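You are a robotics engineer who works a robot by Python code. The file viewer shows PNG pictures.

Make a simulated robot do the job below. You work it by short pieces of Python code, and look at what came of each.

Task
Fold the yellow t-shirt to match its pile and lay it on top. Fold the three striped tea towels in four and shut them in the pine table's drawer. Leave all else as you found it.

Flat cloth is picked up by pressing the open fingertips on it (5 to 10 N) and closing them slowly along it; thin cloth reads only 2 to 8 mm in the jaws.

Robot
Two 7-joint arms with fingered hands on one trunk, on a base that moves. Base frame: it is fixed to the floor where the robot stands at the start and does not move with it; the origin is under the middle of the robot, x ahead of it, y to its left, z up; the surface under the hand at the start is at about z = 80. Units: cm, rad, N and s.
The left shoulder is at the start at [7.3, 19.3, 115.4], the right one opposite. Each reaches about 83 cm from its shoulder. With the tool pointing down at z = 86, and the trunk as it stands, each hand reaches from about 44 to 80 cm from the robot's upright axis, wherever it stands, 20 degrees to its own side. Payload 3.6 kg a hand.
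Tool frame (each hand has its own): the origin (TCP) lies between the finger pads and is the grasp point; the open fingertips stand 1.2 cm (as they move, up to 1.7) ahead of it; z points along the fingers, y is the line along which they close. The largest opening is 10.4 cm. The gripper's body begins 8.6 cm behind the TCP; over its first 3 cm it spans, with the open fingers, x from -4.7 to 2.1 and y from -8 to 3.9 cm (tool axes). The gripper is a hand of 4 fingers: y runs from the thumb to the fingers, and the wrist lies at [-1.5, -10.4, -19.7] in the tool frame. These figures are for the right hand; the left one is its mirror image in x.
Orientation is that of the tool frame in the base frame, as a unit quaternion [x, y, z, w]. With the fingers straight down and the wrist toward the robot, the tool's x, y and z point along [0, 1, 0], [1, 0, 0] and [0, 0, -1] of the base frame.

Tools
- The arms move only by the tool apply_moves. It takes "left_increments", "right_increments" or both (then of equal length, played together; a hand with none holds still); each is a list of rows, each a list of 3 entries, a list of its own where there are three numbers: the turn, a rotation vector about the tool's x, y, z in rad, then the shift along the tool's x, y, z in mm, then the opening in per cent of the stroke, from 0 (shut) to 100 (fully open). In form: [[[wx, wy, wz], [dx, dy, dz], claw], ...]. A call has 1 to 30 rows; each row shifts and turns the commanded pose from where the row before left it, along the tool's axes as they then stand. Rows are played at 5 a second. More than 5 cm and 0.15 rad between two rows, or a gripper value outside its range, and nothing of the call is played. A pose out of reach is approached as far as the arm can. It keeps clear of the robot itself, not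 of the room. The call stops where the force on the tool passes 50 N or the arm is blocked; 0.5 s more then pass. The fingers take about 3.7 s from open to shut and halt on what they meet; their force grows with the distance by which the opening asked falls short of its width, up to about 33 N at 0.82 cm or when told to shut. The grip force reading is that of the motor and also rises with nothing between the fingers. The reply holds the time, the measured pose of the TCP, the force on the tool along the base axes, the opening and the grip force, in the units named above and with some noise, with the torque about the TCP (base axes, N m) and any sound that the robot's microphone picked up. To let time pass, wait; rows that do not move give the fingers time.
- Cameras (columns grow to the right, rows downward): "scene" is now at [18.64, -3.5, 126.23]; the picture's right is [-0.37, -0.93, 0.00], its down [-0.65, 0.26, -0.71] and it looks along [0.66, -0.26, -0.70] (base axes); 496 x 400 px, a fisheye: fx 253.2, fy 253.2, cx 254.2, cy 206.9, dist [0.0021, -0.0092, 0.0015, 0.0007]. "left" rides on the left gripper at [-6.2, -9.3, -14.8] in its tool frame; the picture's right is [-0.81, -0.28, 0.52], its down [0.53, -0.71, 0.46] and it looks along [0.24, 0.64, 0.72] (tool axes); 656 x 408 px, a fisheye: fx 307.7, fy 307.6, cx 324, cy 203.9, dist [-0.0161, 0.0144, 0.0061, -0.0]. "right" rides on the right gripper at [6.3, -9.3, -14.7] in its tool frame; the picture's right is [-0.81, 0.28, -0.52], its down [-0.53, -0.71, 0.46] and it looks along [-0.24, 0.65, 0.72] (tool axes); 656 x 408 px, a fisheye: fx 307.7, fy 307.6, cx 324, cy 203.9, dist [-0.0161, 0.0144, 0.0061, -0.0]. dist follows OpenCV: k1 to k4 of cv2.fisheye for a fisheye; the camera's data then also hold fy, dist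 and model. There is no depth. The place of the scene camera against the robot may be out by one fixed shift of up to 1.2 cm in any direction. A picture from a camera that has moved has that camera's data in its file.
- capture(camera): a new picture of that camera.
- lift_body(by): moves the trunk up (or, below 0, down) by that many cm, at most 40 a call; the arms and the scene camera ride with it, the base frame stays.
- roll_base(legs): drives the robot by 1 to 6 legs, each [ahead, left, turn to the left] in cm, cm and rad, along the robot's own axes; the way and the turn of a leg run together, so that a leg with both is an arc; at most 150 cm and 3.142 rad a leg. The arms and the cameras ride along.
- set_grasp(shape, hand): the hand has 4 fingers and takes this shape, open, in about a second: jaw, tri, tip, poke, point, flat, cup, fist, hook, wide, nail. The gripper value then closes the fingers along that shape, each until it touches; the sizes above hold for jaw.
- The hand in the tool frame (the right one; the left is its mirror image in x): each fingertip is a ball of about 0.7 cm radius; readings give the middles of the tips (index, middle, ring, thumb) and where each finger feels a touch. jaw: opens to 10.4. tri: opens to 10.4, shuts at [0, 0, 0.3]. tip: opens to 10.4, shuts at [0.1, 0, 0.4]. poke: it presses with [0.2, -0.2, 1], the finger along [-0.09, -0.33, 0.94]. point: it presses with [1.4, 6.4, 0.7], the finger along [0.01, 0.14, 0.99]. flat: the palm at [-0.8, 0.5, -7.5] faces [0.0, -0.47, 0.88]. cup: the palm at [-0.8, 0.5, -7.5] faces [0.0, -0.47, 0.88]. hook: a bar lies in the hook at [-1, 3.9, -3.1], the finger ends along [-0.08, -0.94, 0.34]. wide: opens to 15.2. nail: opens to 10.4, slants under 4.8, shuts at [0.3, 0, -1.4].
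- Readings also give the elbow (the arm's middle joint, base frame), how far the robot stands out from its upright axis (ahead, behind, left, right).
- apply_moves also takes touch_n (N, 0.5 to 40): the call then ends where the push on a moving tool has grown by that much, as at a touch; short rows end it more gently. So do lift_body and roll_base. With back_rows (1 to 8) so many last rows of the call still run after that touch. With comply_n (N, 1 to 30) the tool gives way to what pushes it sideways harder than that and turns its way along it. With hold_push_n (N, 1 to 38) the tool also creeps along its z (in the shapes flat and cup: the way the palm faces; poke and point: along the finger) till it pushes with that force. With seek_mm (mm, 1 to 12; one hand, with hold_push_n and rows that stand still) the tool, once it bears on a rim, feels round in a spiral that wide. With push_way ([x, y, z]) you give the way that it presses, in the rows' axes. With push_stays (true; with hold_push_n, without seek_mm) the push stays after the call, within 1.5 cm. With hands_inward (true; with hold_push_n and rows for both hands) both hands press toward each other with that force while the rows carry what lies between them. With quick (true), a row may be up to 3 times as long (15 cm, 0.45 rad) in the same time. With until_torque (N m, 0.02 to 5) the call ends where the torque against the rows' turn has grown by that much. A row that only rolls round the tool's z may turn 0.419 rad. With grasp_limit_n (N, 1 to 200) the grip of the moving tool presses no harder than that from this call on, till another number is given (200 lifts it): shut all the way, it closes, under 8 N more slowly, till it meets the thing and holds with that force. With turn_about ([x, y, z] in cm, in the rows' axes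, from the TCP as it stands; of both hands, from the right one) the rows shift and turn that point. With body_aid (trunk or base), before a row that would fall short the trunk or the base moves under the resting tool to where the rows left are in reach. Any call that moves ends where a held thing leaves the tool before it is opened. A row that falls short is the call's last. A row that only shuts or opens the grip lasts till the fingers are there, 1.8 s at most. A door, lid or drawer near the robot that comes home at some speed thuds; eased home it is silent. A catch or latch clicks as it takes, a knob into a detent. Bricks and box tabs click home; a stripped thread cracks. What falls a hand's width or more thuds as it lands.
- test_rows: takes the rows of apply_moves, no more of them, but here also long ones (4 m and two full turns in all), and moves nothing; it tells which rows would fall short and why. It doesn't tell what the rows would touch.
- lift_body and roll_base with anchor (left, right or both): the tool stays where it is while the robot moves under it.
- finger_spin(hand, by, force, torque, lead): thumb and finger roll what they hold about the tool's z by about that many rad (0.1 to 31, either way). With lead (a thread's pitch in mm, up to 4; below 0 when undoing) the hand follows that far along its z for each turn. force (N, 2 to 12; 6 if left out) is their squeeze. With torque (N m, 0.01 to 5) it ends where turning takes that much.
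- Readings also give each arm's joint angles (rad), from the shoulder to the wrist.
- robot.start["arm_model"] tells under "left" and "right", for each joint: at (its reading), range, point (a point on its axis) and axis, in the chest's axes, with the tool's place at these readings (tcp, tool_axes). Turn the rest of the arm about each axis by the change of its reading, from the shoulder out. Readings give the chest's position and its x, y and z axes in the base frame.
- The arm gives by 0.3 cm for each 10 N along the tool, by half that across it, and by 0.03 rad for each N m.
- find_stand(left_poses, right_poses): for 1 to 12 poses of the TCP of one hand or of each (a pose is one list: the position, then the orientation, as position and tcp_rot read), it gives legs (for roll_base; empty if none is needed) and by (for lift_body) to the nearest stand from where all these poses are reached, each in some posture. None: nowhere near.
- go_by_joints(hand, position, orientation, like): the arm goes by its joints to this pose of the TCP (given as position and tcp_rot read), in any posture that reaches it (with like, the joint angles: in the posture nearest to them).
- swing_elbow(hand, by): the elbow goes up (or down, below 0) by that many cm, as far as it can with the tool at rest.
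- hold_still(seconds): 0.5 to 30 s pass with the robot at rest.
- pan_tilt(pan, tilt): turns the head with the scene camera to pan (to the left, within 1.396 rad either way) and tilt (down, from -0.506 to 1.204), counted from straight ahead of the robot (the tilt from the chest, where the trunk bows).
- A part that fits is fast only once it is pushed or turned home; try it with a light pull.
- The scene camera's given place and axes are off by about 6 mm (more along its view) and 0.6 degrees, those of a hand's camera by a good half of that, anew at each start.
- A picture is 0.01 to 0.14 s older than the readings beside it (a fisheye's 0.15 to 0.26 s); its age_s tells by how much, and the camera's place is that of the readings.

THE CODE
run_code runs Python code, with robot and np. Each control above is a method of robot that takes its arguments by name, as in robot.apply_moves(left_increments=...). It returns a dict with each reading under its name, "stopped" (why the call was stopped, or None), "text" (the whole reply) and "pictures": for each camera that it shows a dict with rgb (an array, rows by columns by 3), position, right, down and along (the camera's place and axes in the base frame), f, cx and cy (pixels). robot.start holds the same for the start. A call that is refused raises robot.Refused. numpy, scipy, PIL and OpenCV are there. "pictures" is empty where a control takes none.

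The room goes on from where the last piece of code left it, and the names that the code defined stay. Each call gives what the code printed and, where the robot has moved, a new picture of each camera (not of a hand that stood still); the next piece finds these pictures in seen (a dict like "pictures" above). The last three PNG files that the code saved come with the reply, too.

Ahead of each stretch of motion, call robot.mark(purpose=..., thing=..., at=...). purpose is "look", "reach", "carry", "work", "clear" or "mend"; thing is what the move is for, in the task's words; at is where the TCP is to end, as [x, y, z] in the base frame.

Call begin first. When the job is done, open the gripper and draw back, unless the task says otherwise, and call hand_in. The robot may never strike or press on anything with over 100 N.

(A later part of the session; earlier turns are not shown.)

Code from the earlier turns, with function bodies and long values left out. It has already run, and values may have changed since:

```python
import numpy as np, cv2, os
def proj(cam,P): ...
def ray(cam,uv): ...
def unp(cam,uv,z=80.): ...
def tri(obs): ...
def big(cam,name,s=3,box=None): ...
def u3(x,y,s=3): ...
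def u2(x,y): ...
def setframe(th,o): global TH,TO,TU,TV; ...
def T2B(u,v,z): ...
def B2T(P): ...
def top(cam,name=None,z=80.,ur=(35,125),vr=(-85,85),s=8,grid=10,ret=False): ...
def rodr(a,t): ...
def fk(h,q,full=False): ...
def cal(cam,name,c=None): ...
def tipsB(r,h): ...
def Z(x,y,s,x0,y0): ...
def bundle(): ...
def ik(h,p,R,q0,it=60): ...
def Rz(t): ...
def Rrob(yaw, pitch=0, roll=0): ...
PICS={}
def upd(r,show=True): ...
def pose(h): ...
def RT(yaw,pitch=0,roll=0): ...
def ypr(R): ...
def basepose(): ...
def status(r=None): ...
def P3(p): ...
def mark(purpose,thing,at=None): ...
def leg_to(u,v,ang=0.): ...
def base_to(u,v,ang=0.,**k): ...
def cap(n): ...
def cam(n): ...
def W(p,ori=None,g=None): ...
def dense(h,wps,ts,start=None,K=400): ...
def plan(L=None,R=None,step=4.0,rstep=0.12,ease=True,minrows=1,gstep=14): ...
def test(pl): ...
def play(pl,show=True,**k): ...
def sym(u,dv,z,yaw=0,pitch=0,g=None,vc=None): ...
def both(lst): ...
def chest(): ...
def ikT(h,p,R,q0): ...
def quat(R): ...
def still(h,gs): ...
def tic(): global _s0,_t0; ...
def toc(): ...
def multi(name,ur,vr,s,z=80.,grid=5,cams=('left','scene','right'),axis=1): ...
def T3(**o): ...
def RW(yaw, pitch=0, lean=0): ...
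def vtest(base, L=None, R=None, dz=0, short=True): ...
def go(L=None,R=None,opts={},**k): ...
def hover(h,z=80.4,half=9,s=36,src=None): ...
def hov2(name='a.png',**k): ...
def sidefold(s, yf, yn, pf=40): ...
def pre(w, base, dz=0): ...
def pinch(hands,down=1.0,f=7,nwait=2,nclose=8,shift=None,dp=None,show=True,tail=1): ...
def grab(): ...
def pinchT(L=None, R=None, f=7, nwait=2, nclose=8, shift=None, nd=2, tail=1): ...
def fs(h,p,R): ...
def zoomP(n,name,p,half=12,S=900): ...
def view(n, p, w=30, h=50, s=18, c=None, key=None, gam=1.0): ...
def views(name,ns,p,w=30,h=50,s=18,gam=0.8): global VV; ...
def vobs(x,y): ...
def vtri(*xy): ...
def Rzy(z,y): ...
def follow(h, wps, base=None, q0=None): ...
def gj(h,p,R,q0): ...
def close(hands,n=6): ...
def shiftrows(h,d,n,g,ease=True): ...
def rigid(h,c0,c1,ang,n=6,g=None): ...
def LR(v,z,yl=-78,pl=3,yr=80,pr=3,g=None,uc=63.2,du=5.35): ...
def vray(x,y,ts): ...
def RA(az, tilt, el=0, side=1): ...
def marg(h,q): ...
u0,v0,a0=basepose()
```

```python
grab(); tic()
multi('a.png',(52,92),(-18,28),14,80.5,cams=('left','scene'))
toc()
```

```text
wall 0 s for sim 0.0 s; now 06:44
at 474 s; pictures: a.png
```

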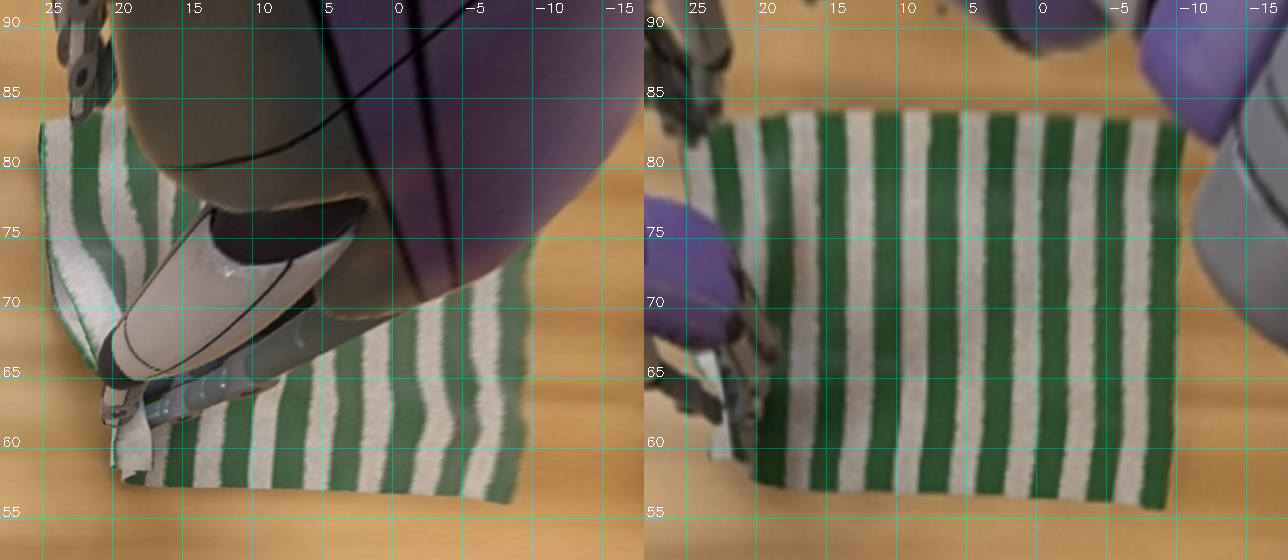

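```python
tic()
mark('mend','green striped tea towel',(78.2,22,81.2))
Rg=RW(86,4)@rodr(np.array([1.,0,0]),-np.radians(2))
go(R=[W((78.6,22.2,84.2),Rg,30),W((78.2,22.0,83),Rg,38)],step=2.5,gstep=10)
pinchT(R=((78.2,22.0,81.7),None),nd=2,nwait=2,nclose=8,tail=2,shift={'right':-0.6})
toc()
```

```text
L [60.6 21.  84.2] ypr [-82.   3.  -0.] w 0.69 gf 12.0 F [-0.   0.1 -0.3] q [2.14, 1.01, -2.04, 2.0, 1.89, -0.58, -0.73] elb [ 44.  54. 115.]
  R [78.2 22.  83.1] ypr [86.  2. -4.] w 3.49 gf 0.0 F [-0.5 -0.4  0.2] q [1.73, -0.01, -1.28, 0.79, 1.6, -1.0, -0.93] elb [ 55.  -7. 105.]
  base [ 1.7975e+01  8.8500e+00 -4.0000e-03] t 475.7 chest [ 23.6   9.3 116.1]
  L [60.6 21.  84.2] ypr [-82.   3.  -0.] w 0.69 gf 12.1 F [ 0.8 -0.  -0.3] q [2.14, 1.01, -2.04, 2.0, 1.89, -0.58, -0.73] elb [ 44.  54. 115.]
  R [78.2 21.6 81.1] ypr [86.  3. -4.] w 1.13 gf 11.7 F [-0.9  0.8  7.1] q [1.7, -0.02, -1.27, 0.75, 1.6, -0.98, -0.98] elb [ 54.  -7. 104.]
  base [ 1.7971e+01  8.8590e+00 -4.0000e-03] t 480.2 chest [ 23.5   9.3 116.1]
right_increments [[0.66, 1.11, 0.27], [-1.02, 1.0, 0.21], [-2.75, 0.8, -0.07], [0.02, -0.43, 0.05]]
wall 64 s for sim 5.9 s; now 06:46
at 480 s; pictures: scene, right
```

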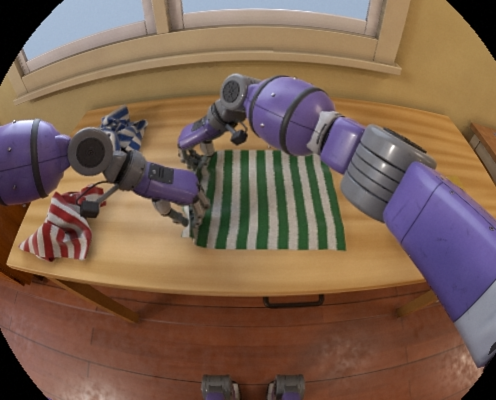

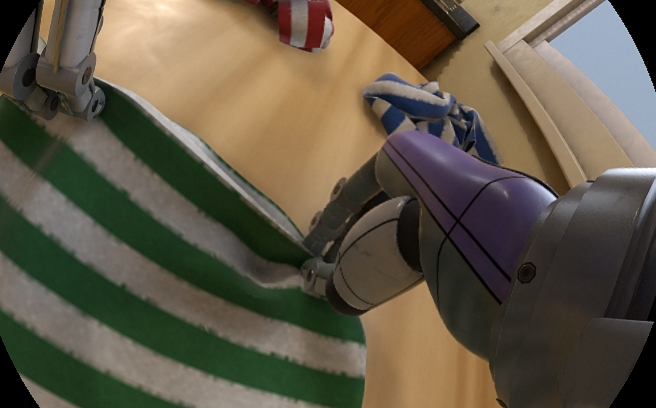

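```python
tic()
mark('work','green striped tea towel',(60,-6,83))
r=go(L=[W((60.6,17,89),RT(-82,0)),W((60.4,7.5,93),RT(-84,-8)),W((60.2,-1.5,89),RT(-86,-17)),W((60,-5.9,83.2),RT(-88,-25))],
   R=[W((78.2,17.3,88.5),RT(84,8)),W((78.2,7.5,93),RT(84,18)),W((78.1,-1.7,89),RT(86,30)),W((78,-6.2,83),RT(88,38))],step=2.6,rstep=0.11)
toc()
```

```text
NOT PLAYED: right hand would fall short: row 16 (row 16: the arm is stretched; short by 0.5 cm and 0.0 rad; the last pose is in reach with the trunk moved by -15.0 cm; with body_aid the robot looks for a place from which the rows are in reach)
Traceback (most recent call last):
  File "code220", line 3, in <module>
    r=go(L=[W((60.6,17,89),RT(-82,0)),W((60.4,7.5,93),RT(-84,-8)),W((60.2,-1.5,89),RT(-86,-17)),W((60,-5.9,83.2),RT(-88,-25))],
  File "code32", line 5, in go
    print('NOT PLAYED:',' || '.join(x[:300] for x in r['text'].split('\n') if 'fingertips' not in x)); raise RuntimeError('short')
                                                                                                       ^^^^^^^^^^^^^^^^^^^^^^^^^^^
RuntimeError: short
at 480 s; pictures: scene
```

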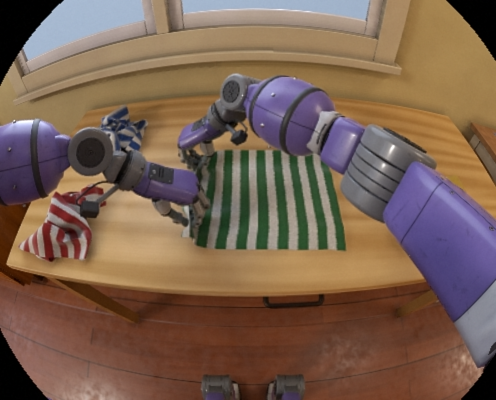

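```python
tic()
mark('work','green striped tea towel',(60,-6,83))
r=go(L=[W((60.6,17,89),RT(-82,0)),W((60.4,7.5,93),RT(-84,-8)),W((60.2,-1.5,89),RT(-86,-15)),W((60,-5.9,83.2),RT(-88,-20))],
   R=[W((78.2,17.3,88.5),RT(84,6)),W((78.2,7.5,93),RT(82,12)),W((78.1,-1.7,89),RT(80,18)),W((78,-6.2,83),RT(80,23))],step=2.6,rstep=0.11)
toc()
```

```text
L [60.  -5.9 83.2] ypr [-88. -20.   0.] w 0.69 gf 12.0 F [ 0.3  0.2 -0.4] q [2.16, -0.08, -1.99, 1.45, 1.73, -0.87, -0.06] elb [ 56.  23. 116.]
  R [77.9 -6.4 82.7] ypr [80. 23.  0.] w 0.6 gf 11.6 F [-1.2 -0.5  0.2] q [1.45, 0.62, -0.9, 0.94, 2.05, -1.23, -1.46] elb [ 48. -26. 101.]
  base [ 1.7971e+01  8.8590e+00 -4.0000e-03] t 483.8 chest [ 23.6   9.3 116.2]
wall 39 s for sim 3.6 s; now 06:47
at 484 s; pictures: scene, right, left
```

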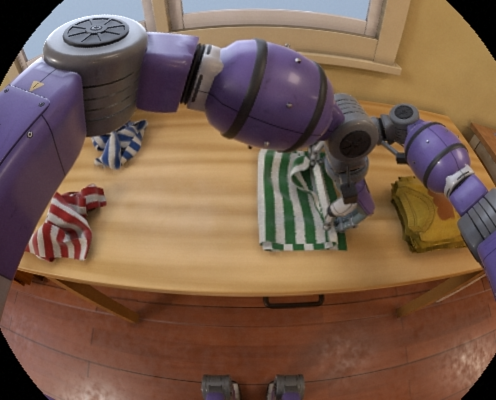

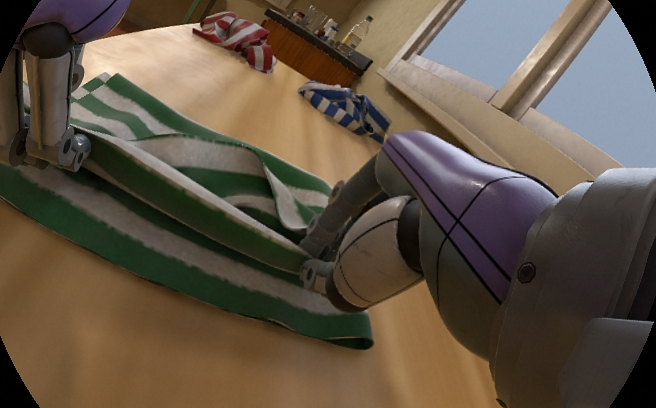

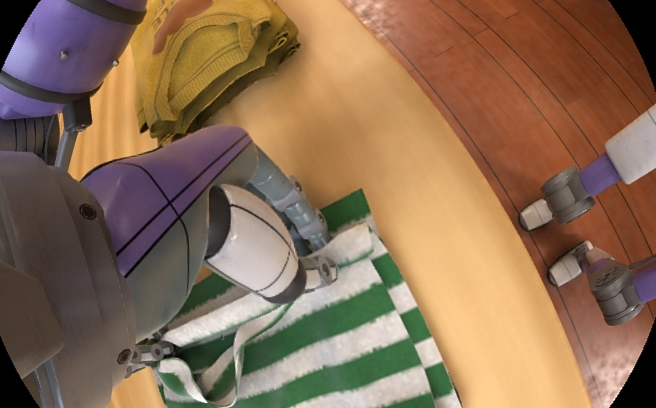

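```python
grab(); tic()
multi('a.png',(52,90),(-15,15),18,81)
big(PICS['scene'],'b.png',7,(245,135,365,260))
toc()
```

```text
wall 1 s for sim 0.0 s; now 06:47
at 484 s; pictures: a.png, b.png
```

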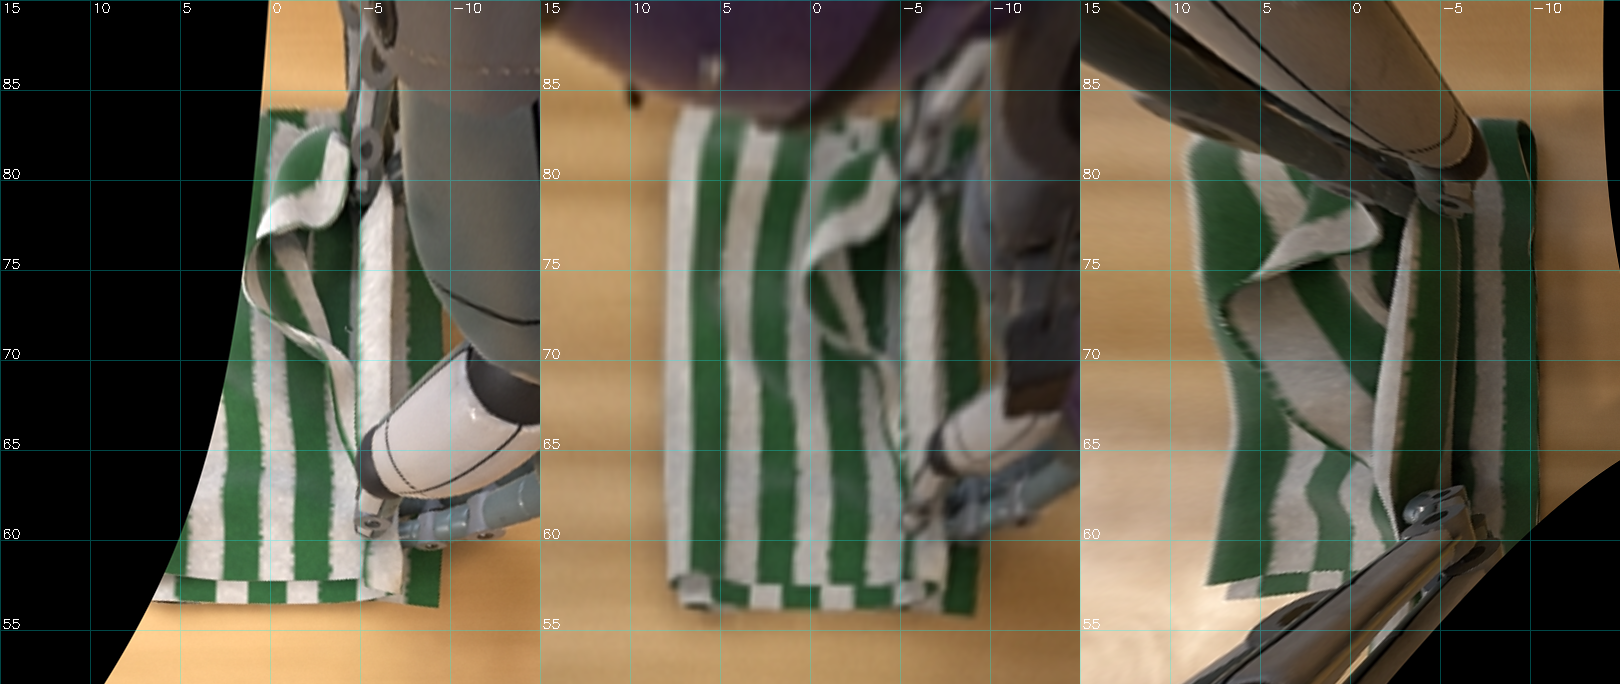

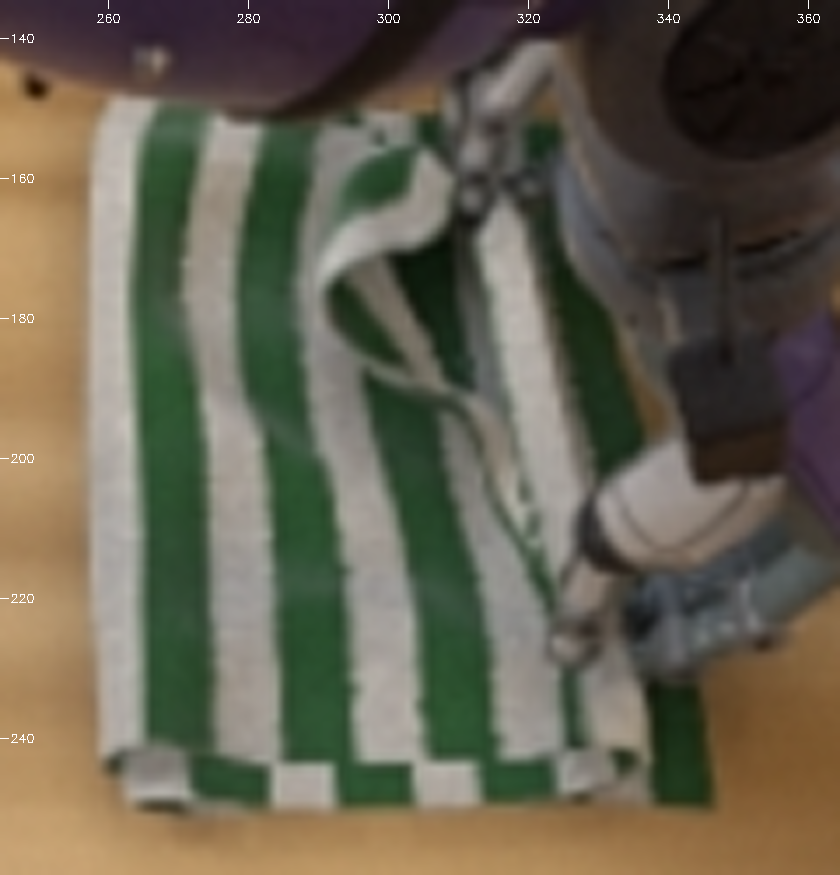

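```python
tic()
mark('clear','green striped tea towel',(77,-6,89))
r=go(R=[W((77.8,-6.8,82.3),RT(80,23),0),W((77.8,-7.6,82.3),RT(80,18),20),W((77.8,-10.5,82.4),RT(80,8),24),W((77.6,-12,84.5),RT(80,2),26),W((77,-7,89),RT(80,-8),30)],step=2.2,gstep=7)
toc()
```

```text
L [60.  -5.9 83.2] ypr [-88. -20.   0.] w 0.69 gf 12.5 F [-0.2  0.2 -0.4] q [2.16, -0.08, -1.99, 1.45, 1.73, -0.86, -0.06] elb [ 56.  24. 116.]
  R [77.1 -7.  89.1] ypr [80. -8. -0.] w 2.91 gf 0.2 F [-0.5 -0.4  0.4] q [1.77, 0.65, -1.17, 1.24, 1.65, -1.35, -0.89] elb [ 51. -27. 108.]
  base [ 1.7975e+01  8.8500e+00 -4.0000e-03] t 486.6 chest [ 23.6   9.3 116.1]
wall 25 s for sim 2.8 s; now 06:48
at 487 s; pictures: scene, right
```

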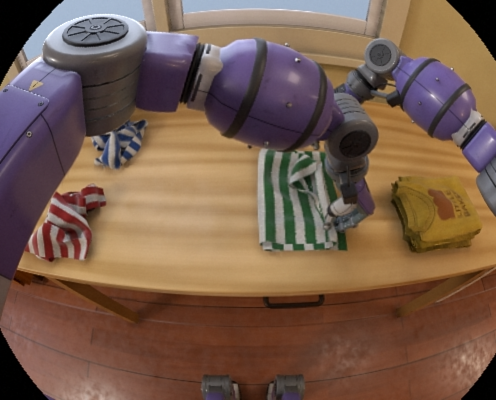

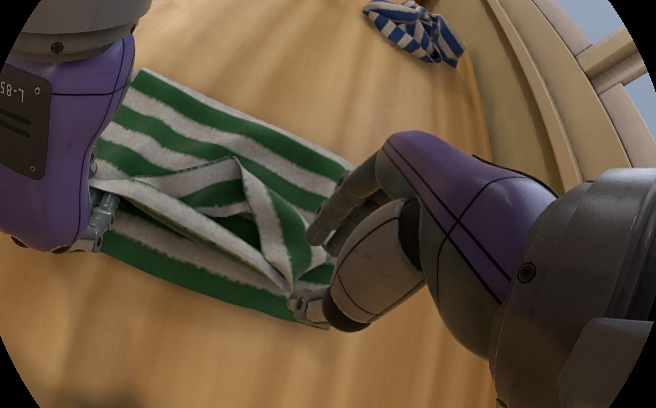

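```python
grab(); cap('left'); tic()
multi('a.png',(52,90),(-15,15),18,81)
views('b.png',['left','scene','right'],(74,-3,82),w=24,h=24,s=26,gam=0.7)
toc()
```

```text
wall 1 s for sim 0.0 s; now 06:48
at 487 s; pictures: a.png, b.png
```

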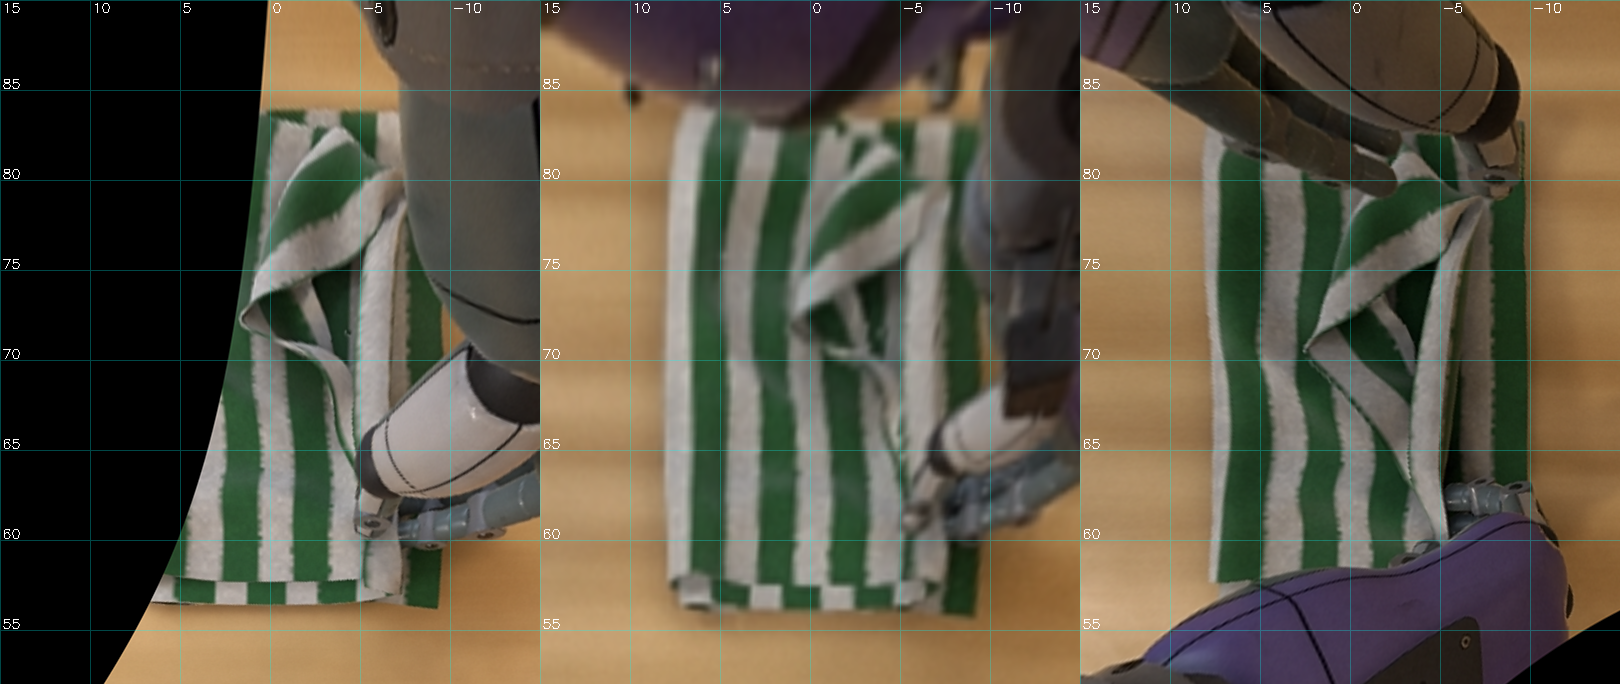

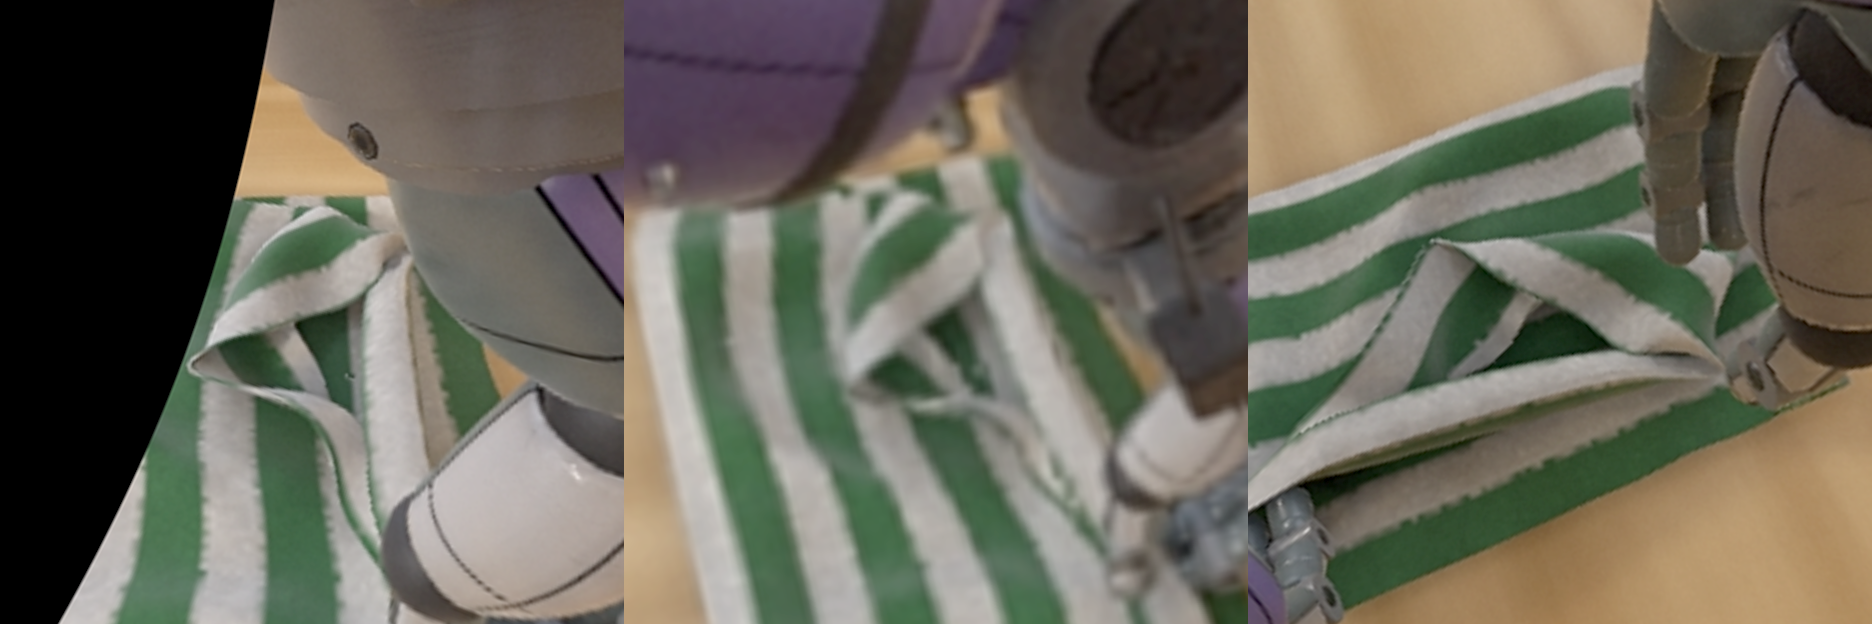

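```python
tic()
mark('mend','green striped tea towel',(81,-12,83))
Rb=RW(78,-6)@rodr(np.array([1.,0,0]),np.radians(15))
r=go(L=[W((60,-6.2,82.5),RT(-88,-10)),W((60,-6.5,81.7),RT(-88,0))],R=[W((73.5,1.5,87.5),Rb,28),W((72.2,2.0,83.0),Rb,28)],step=2.5)
r=go(R=[W((73.5,-3,82.9),Rb),W((77,-8.5,82.8),Rb),W((80.5,-12.5,82.7),Rb),W((80,-13,86),Rb),W((77,-7,90),RT(78,-5))],step=2.2)
toc()
```

```text
L [60.  -6.5 81.8] ypr [-88.  -0.  -0.] w 0.69 gf 12.2 F [-0.3  0.5  1.6] q [2.01, 0.16, -1.92, 1.62, 1.51, -0.58, -0.06] elb [ 56.  31. 112.]
  R [72.1  2.  83. ] ypr [ 80. -16.   6.] w 2.9 gf 0.1 F [-0.3 -0.5  0.3] q [1.7, 0.47, -1.28, 1.31, 1.5, -1.34, -0.58] elb [ 53. -22. 105.]
  base [ 1.7971e+01  8.8590e+00 -4.0000e-03] t 488.3 chest [ 23.6   9.3 116. ]
  L [60.  -6.5 81.8] ypr [-88.  -0.  -0.] w 0.66 gf 11.7 F [0.  0.2 1.1] q [2.01, 0.15, -1.92, 1.62, 1.51, -0.58, -0.06] elb [ 57.  31. 112.]
  R [77. -7. 90.] ypr [78. -5.  0.] w 2.91 gf 0.0 F [-0.2 -0.9  0.1] q [1.75, 0.66, -1.13, 1.25, 1.68, -1.34, -0.89] elb [ 50. -27. 108.]
  base [ 1.7971e+01  8.8590e+00 -4.0000e-03] t 491.8 chest [ 23.6   9.3 116.1]
wall 52 s for sim 5.2 s; now 06:49
at 492 s; pictures: scene, right, left
```

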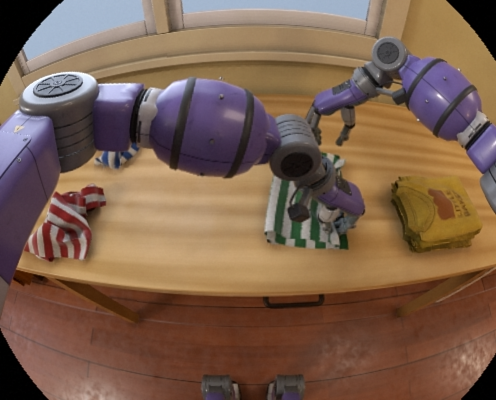

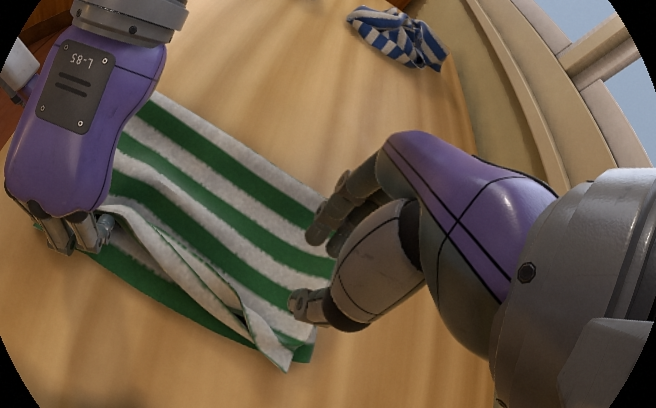

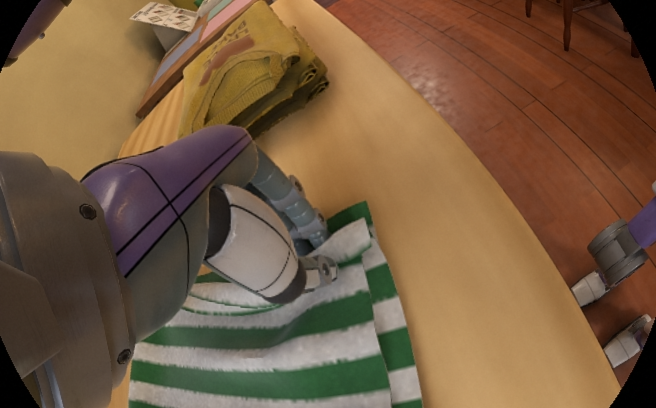

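```python
tic()
mark('clear','green striped tea towel',(66,16,98))
r=go(L=[W((60,-6.8,82.2),RT(-88,-4),18),W((60,-10.5,82.2),RT(-88,-2),22),W((60.3,-12,84.5),RT(-86,0),24),W((62,-4,91),RT(-70,3),30),W((67,19,98),RT(-35,8),36)],
     R=[W((77,-7,90.3),RT(78,-5)),W((77,-7.3,90.6),RT(76,-4)),W((77,-8,91),RT(72,-3)),W((76,-10,94),RT(60,2)),W((73,-12,98),RT(40,8))],step=3.2,gstep=7)
toc()
```

```text
L [66.9 19.1 97.9] ypr [-35.   8.  -0.] w 3.7 gf 0.2 F [0.2 0.2 0. ] q [2.37, 1.0, -1.87, 2.23, 1.09, -0.82, 0.84] elb [ 44.  53. 120.]
  R [ 73. -12.  98.] ypr [40.  8.  0.] w 2.91 gf 0.1 F [-0.5 -0.5  0.1] q [1.68, 1.13, -1.03, 1.87, 1.47, -0.99, -0.02] elb [ 40. -37. 110.]
  base [ 1.7975e+01  8.8500e+00 -4.0000e-03] t 495.7 chest [ 23.6   9.3 116.1]
wall 23 s for sim 3.9 s; now 06:50
at 496 s; pictures: scene, right, left
```

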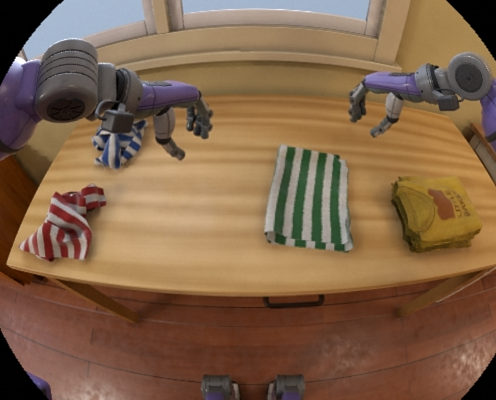

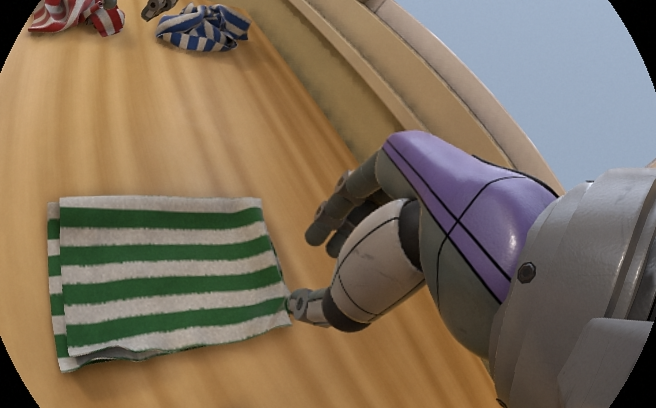

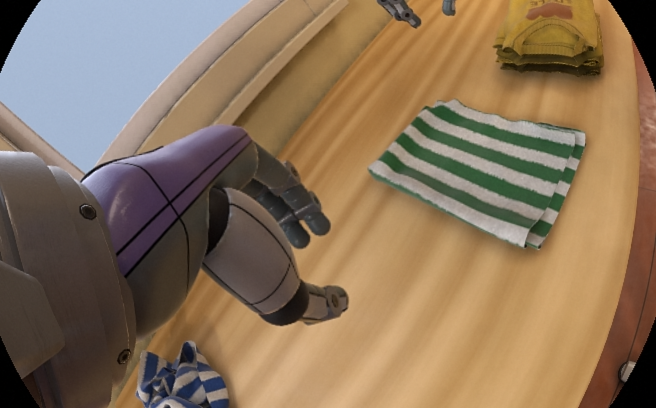

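```python
grab(); tic()
multi('a.png',(52,90),(-17,13),18,81)
views('b.png',['left','scene'],(62,55,83),w=34,h=28,s=26,gam=0.8)
views('c.png',['left','scene'],(92,52,83),w=34,h=28,s=26,gam=0.8)
toc()
```

```text
wall 1 s for sim 0.0 s; now 06:50
at 496 s; pictures: a.png, b.png, c.png
```

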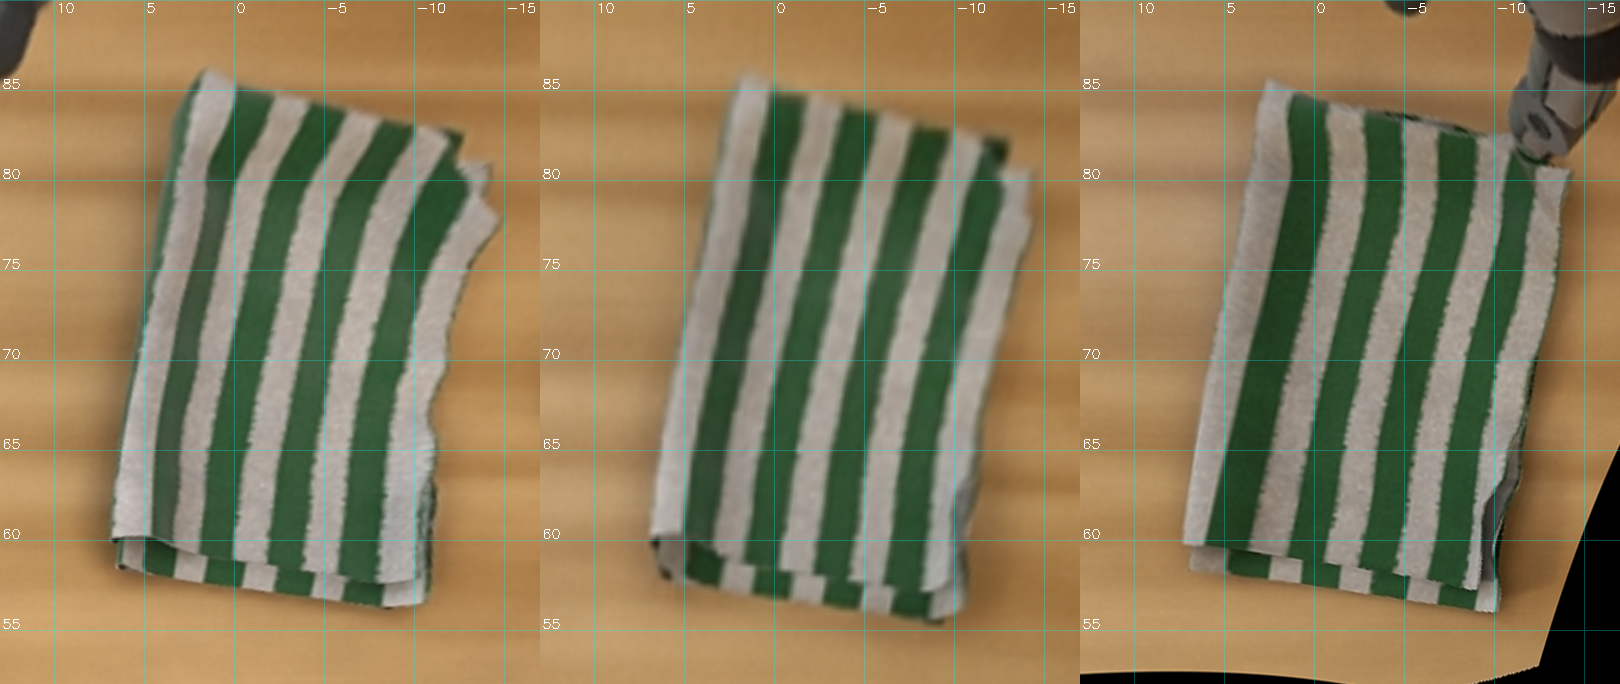

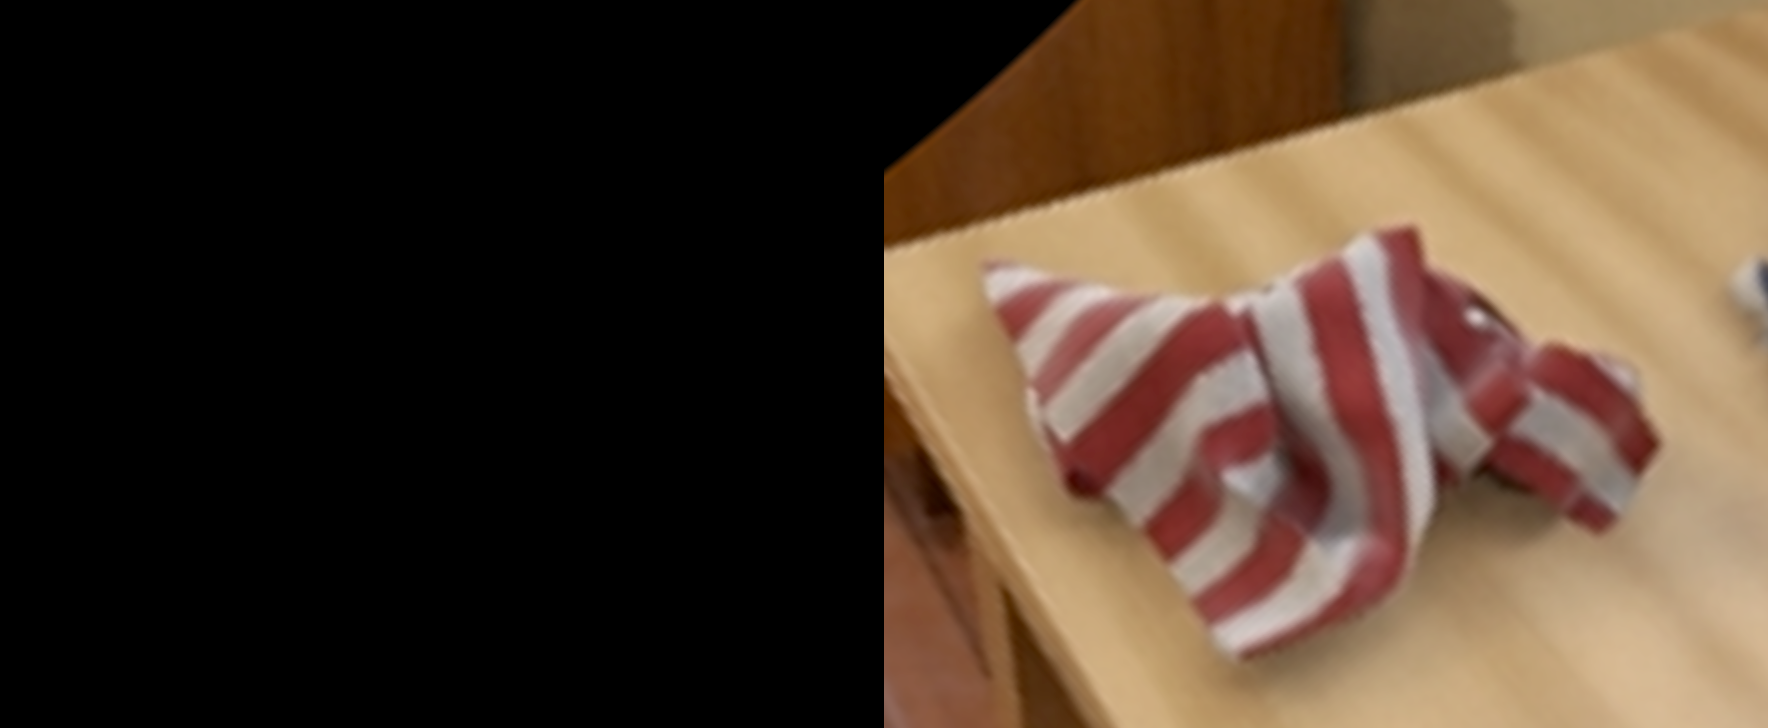

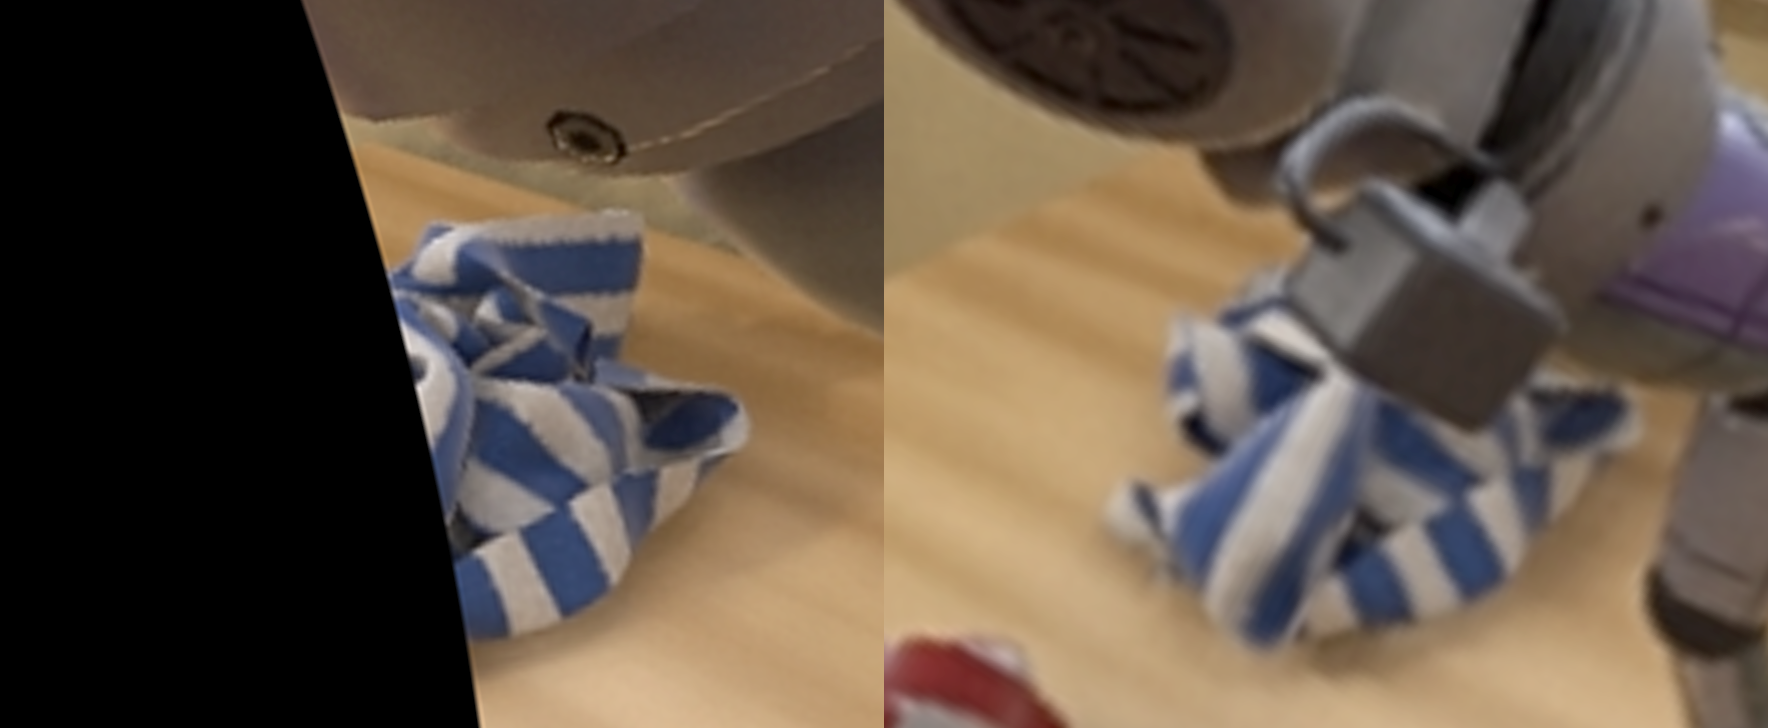

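```python
tic()
B=(13,50,0)
mark('reach','red striped tea towel',(60,36,97))
go(L=[pre(W((58,70,98),RT(-50,6),36),B)],R=[pre(W((62,37,97),RT(50,6),36),B)],step=3.5)
base_to(*B)
toc()
```

```text
L [63.1 28.7 97.9] ypr [-50.   6.  -0.] w 3.71 gf 0.1 F [0.1 0.3 0.1] q [2.4, 1.36, -1.87, 2.19, 1.67, -0.78, -0.07] elb [ 35.  58. 117.]
  R [66.9 -4.3 97. ] ypr [50.  6. -0.] w 3.47 gf 0.0 F [-0.4 -0.7  0.2] q [1.66, 1.07, -1.05, 2.09, 1.4, -1.05, 0.11] elb [ 42. -36. 110.]
  base [ 1.7975e+01  8.8500e+00 -4.0000e-03] t 497.1 chest [ 23.6   9.3 116.1]
  L [58.5 67.9 98. ] ypr [-51.   6.   0.] w 3.71 gf 0.1 F [ 0.2 -0.2  0.2] q [2.4, 1.36, -1.87, 2.19, 1.67, -0.78, -0.07] elb [ 30.  98. 117.]
  R [62.1 34.9 97. ] ypr [49.  6. -0.] w 3.47 gf 0.1 F [-0.6 -0.5  0. ] q [1.66, 1.07, -1.05, 2.09, 1.4, -1.05, 0.1] elb [ 36.   3. 109.]
  base [ 1.3050e+01  4.9236e+01 -8.0000e-03] t 501.1 chest [ 18.8  48.9 116.1]
wall 6 s for sim 5.4 s; now 06:50
at 501 s; pictures: scene, right, left
```

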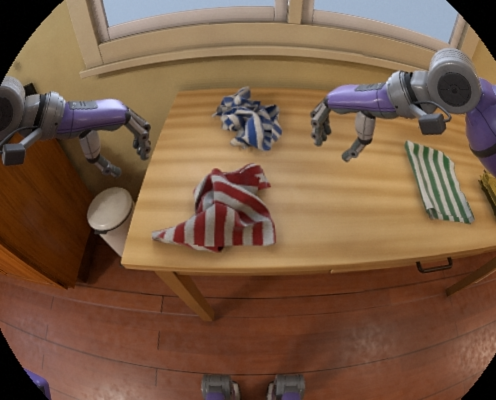

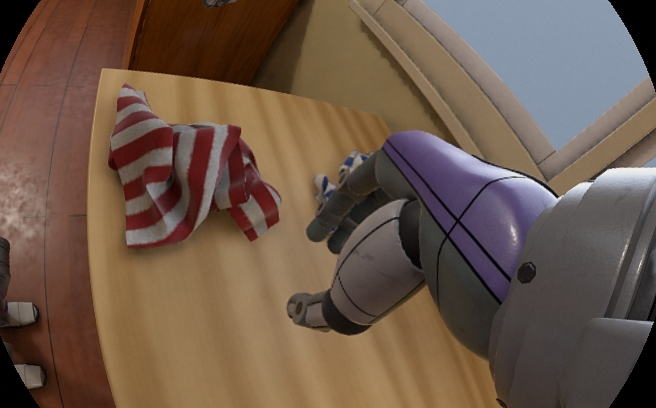

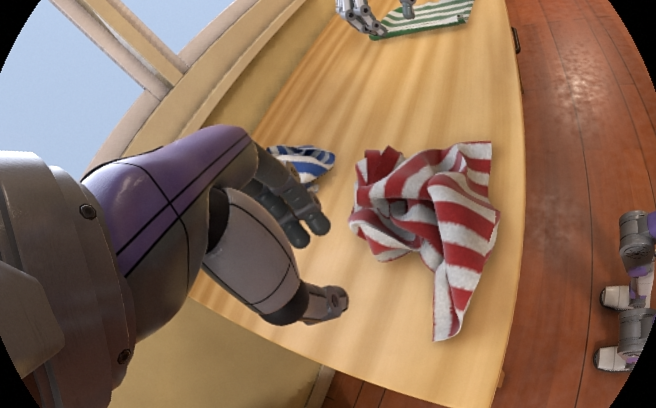

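```python
grab(); tic()
views('a.png',['left','scene','right'],(62,56,83),w=32,h=30,s=20,gam=0.75)
multi('b.png',(46,82),(38,74),17,81)
toc()
```

```text
wall 1 s for sim 0.0 s; now 06:50
at 501 s; pictures: a.png, b.png
```

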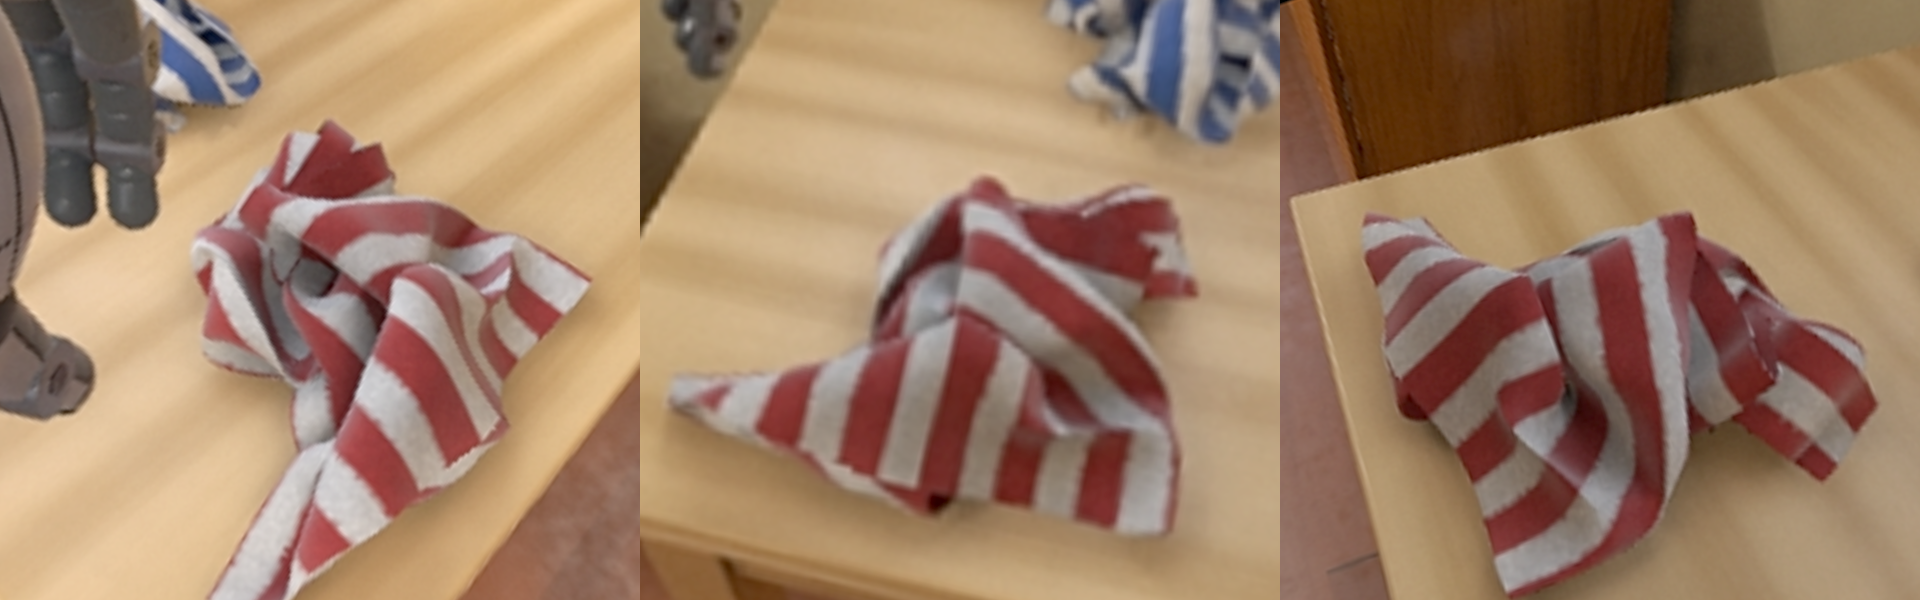

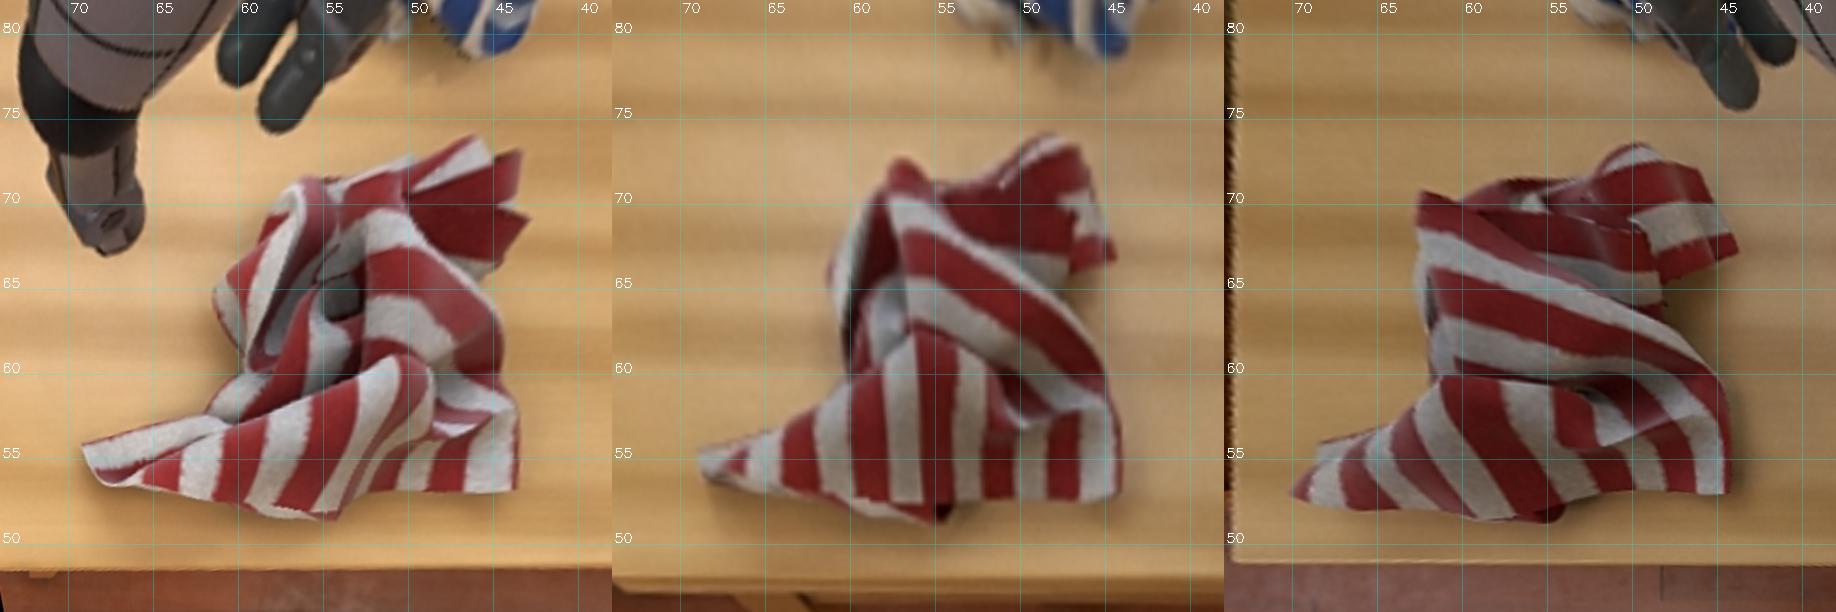

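```python
views('a.png',['left','scene','right'],(55,66,81),w=13,h=13,s=48,gam=0.75)
big(PICS['right'],'b.png',6,(100,150,300,270))
```

```text
at 501 s; pictures: a.png, b.png
```

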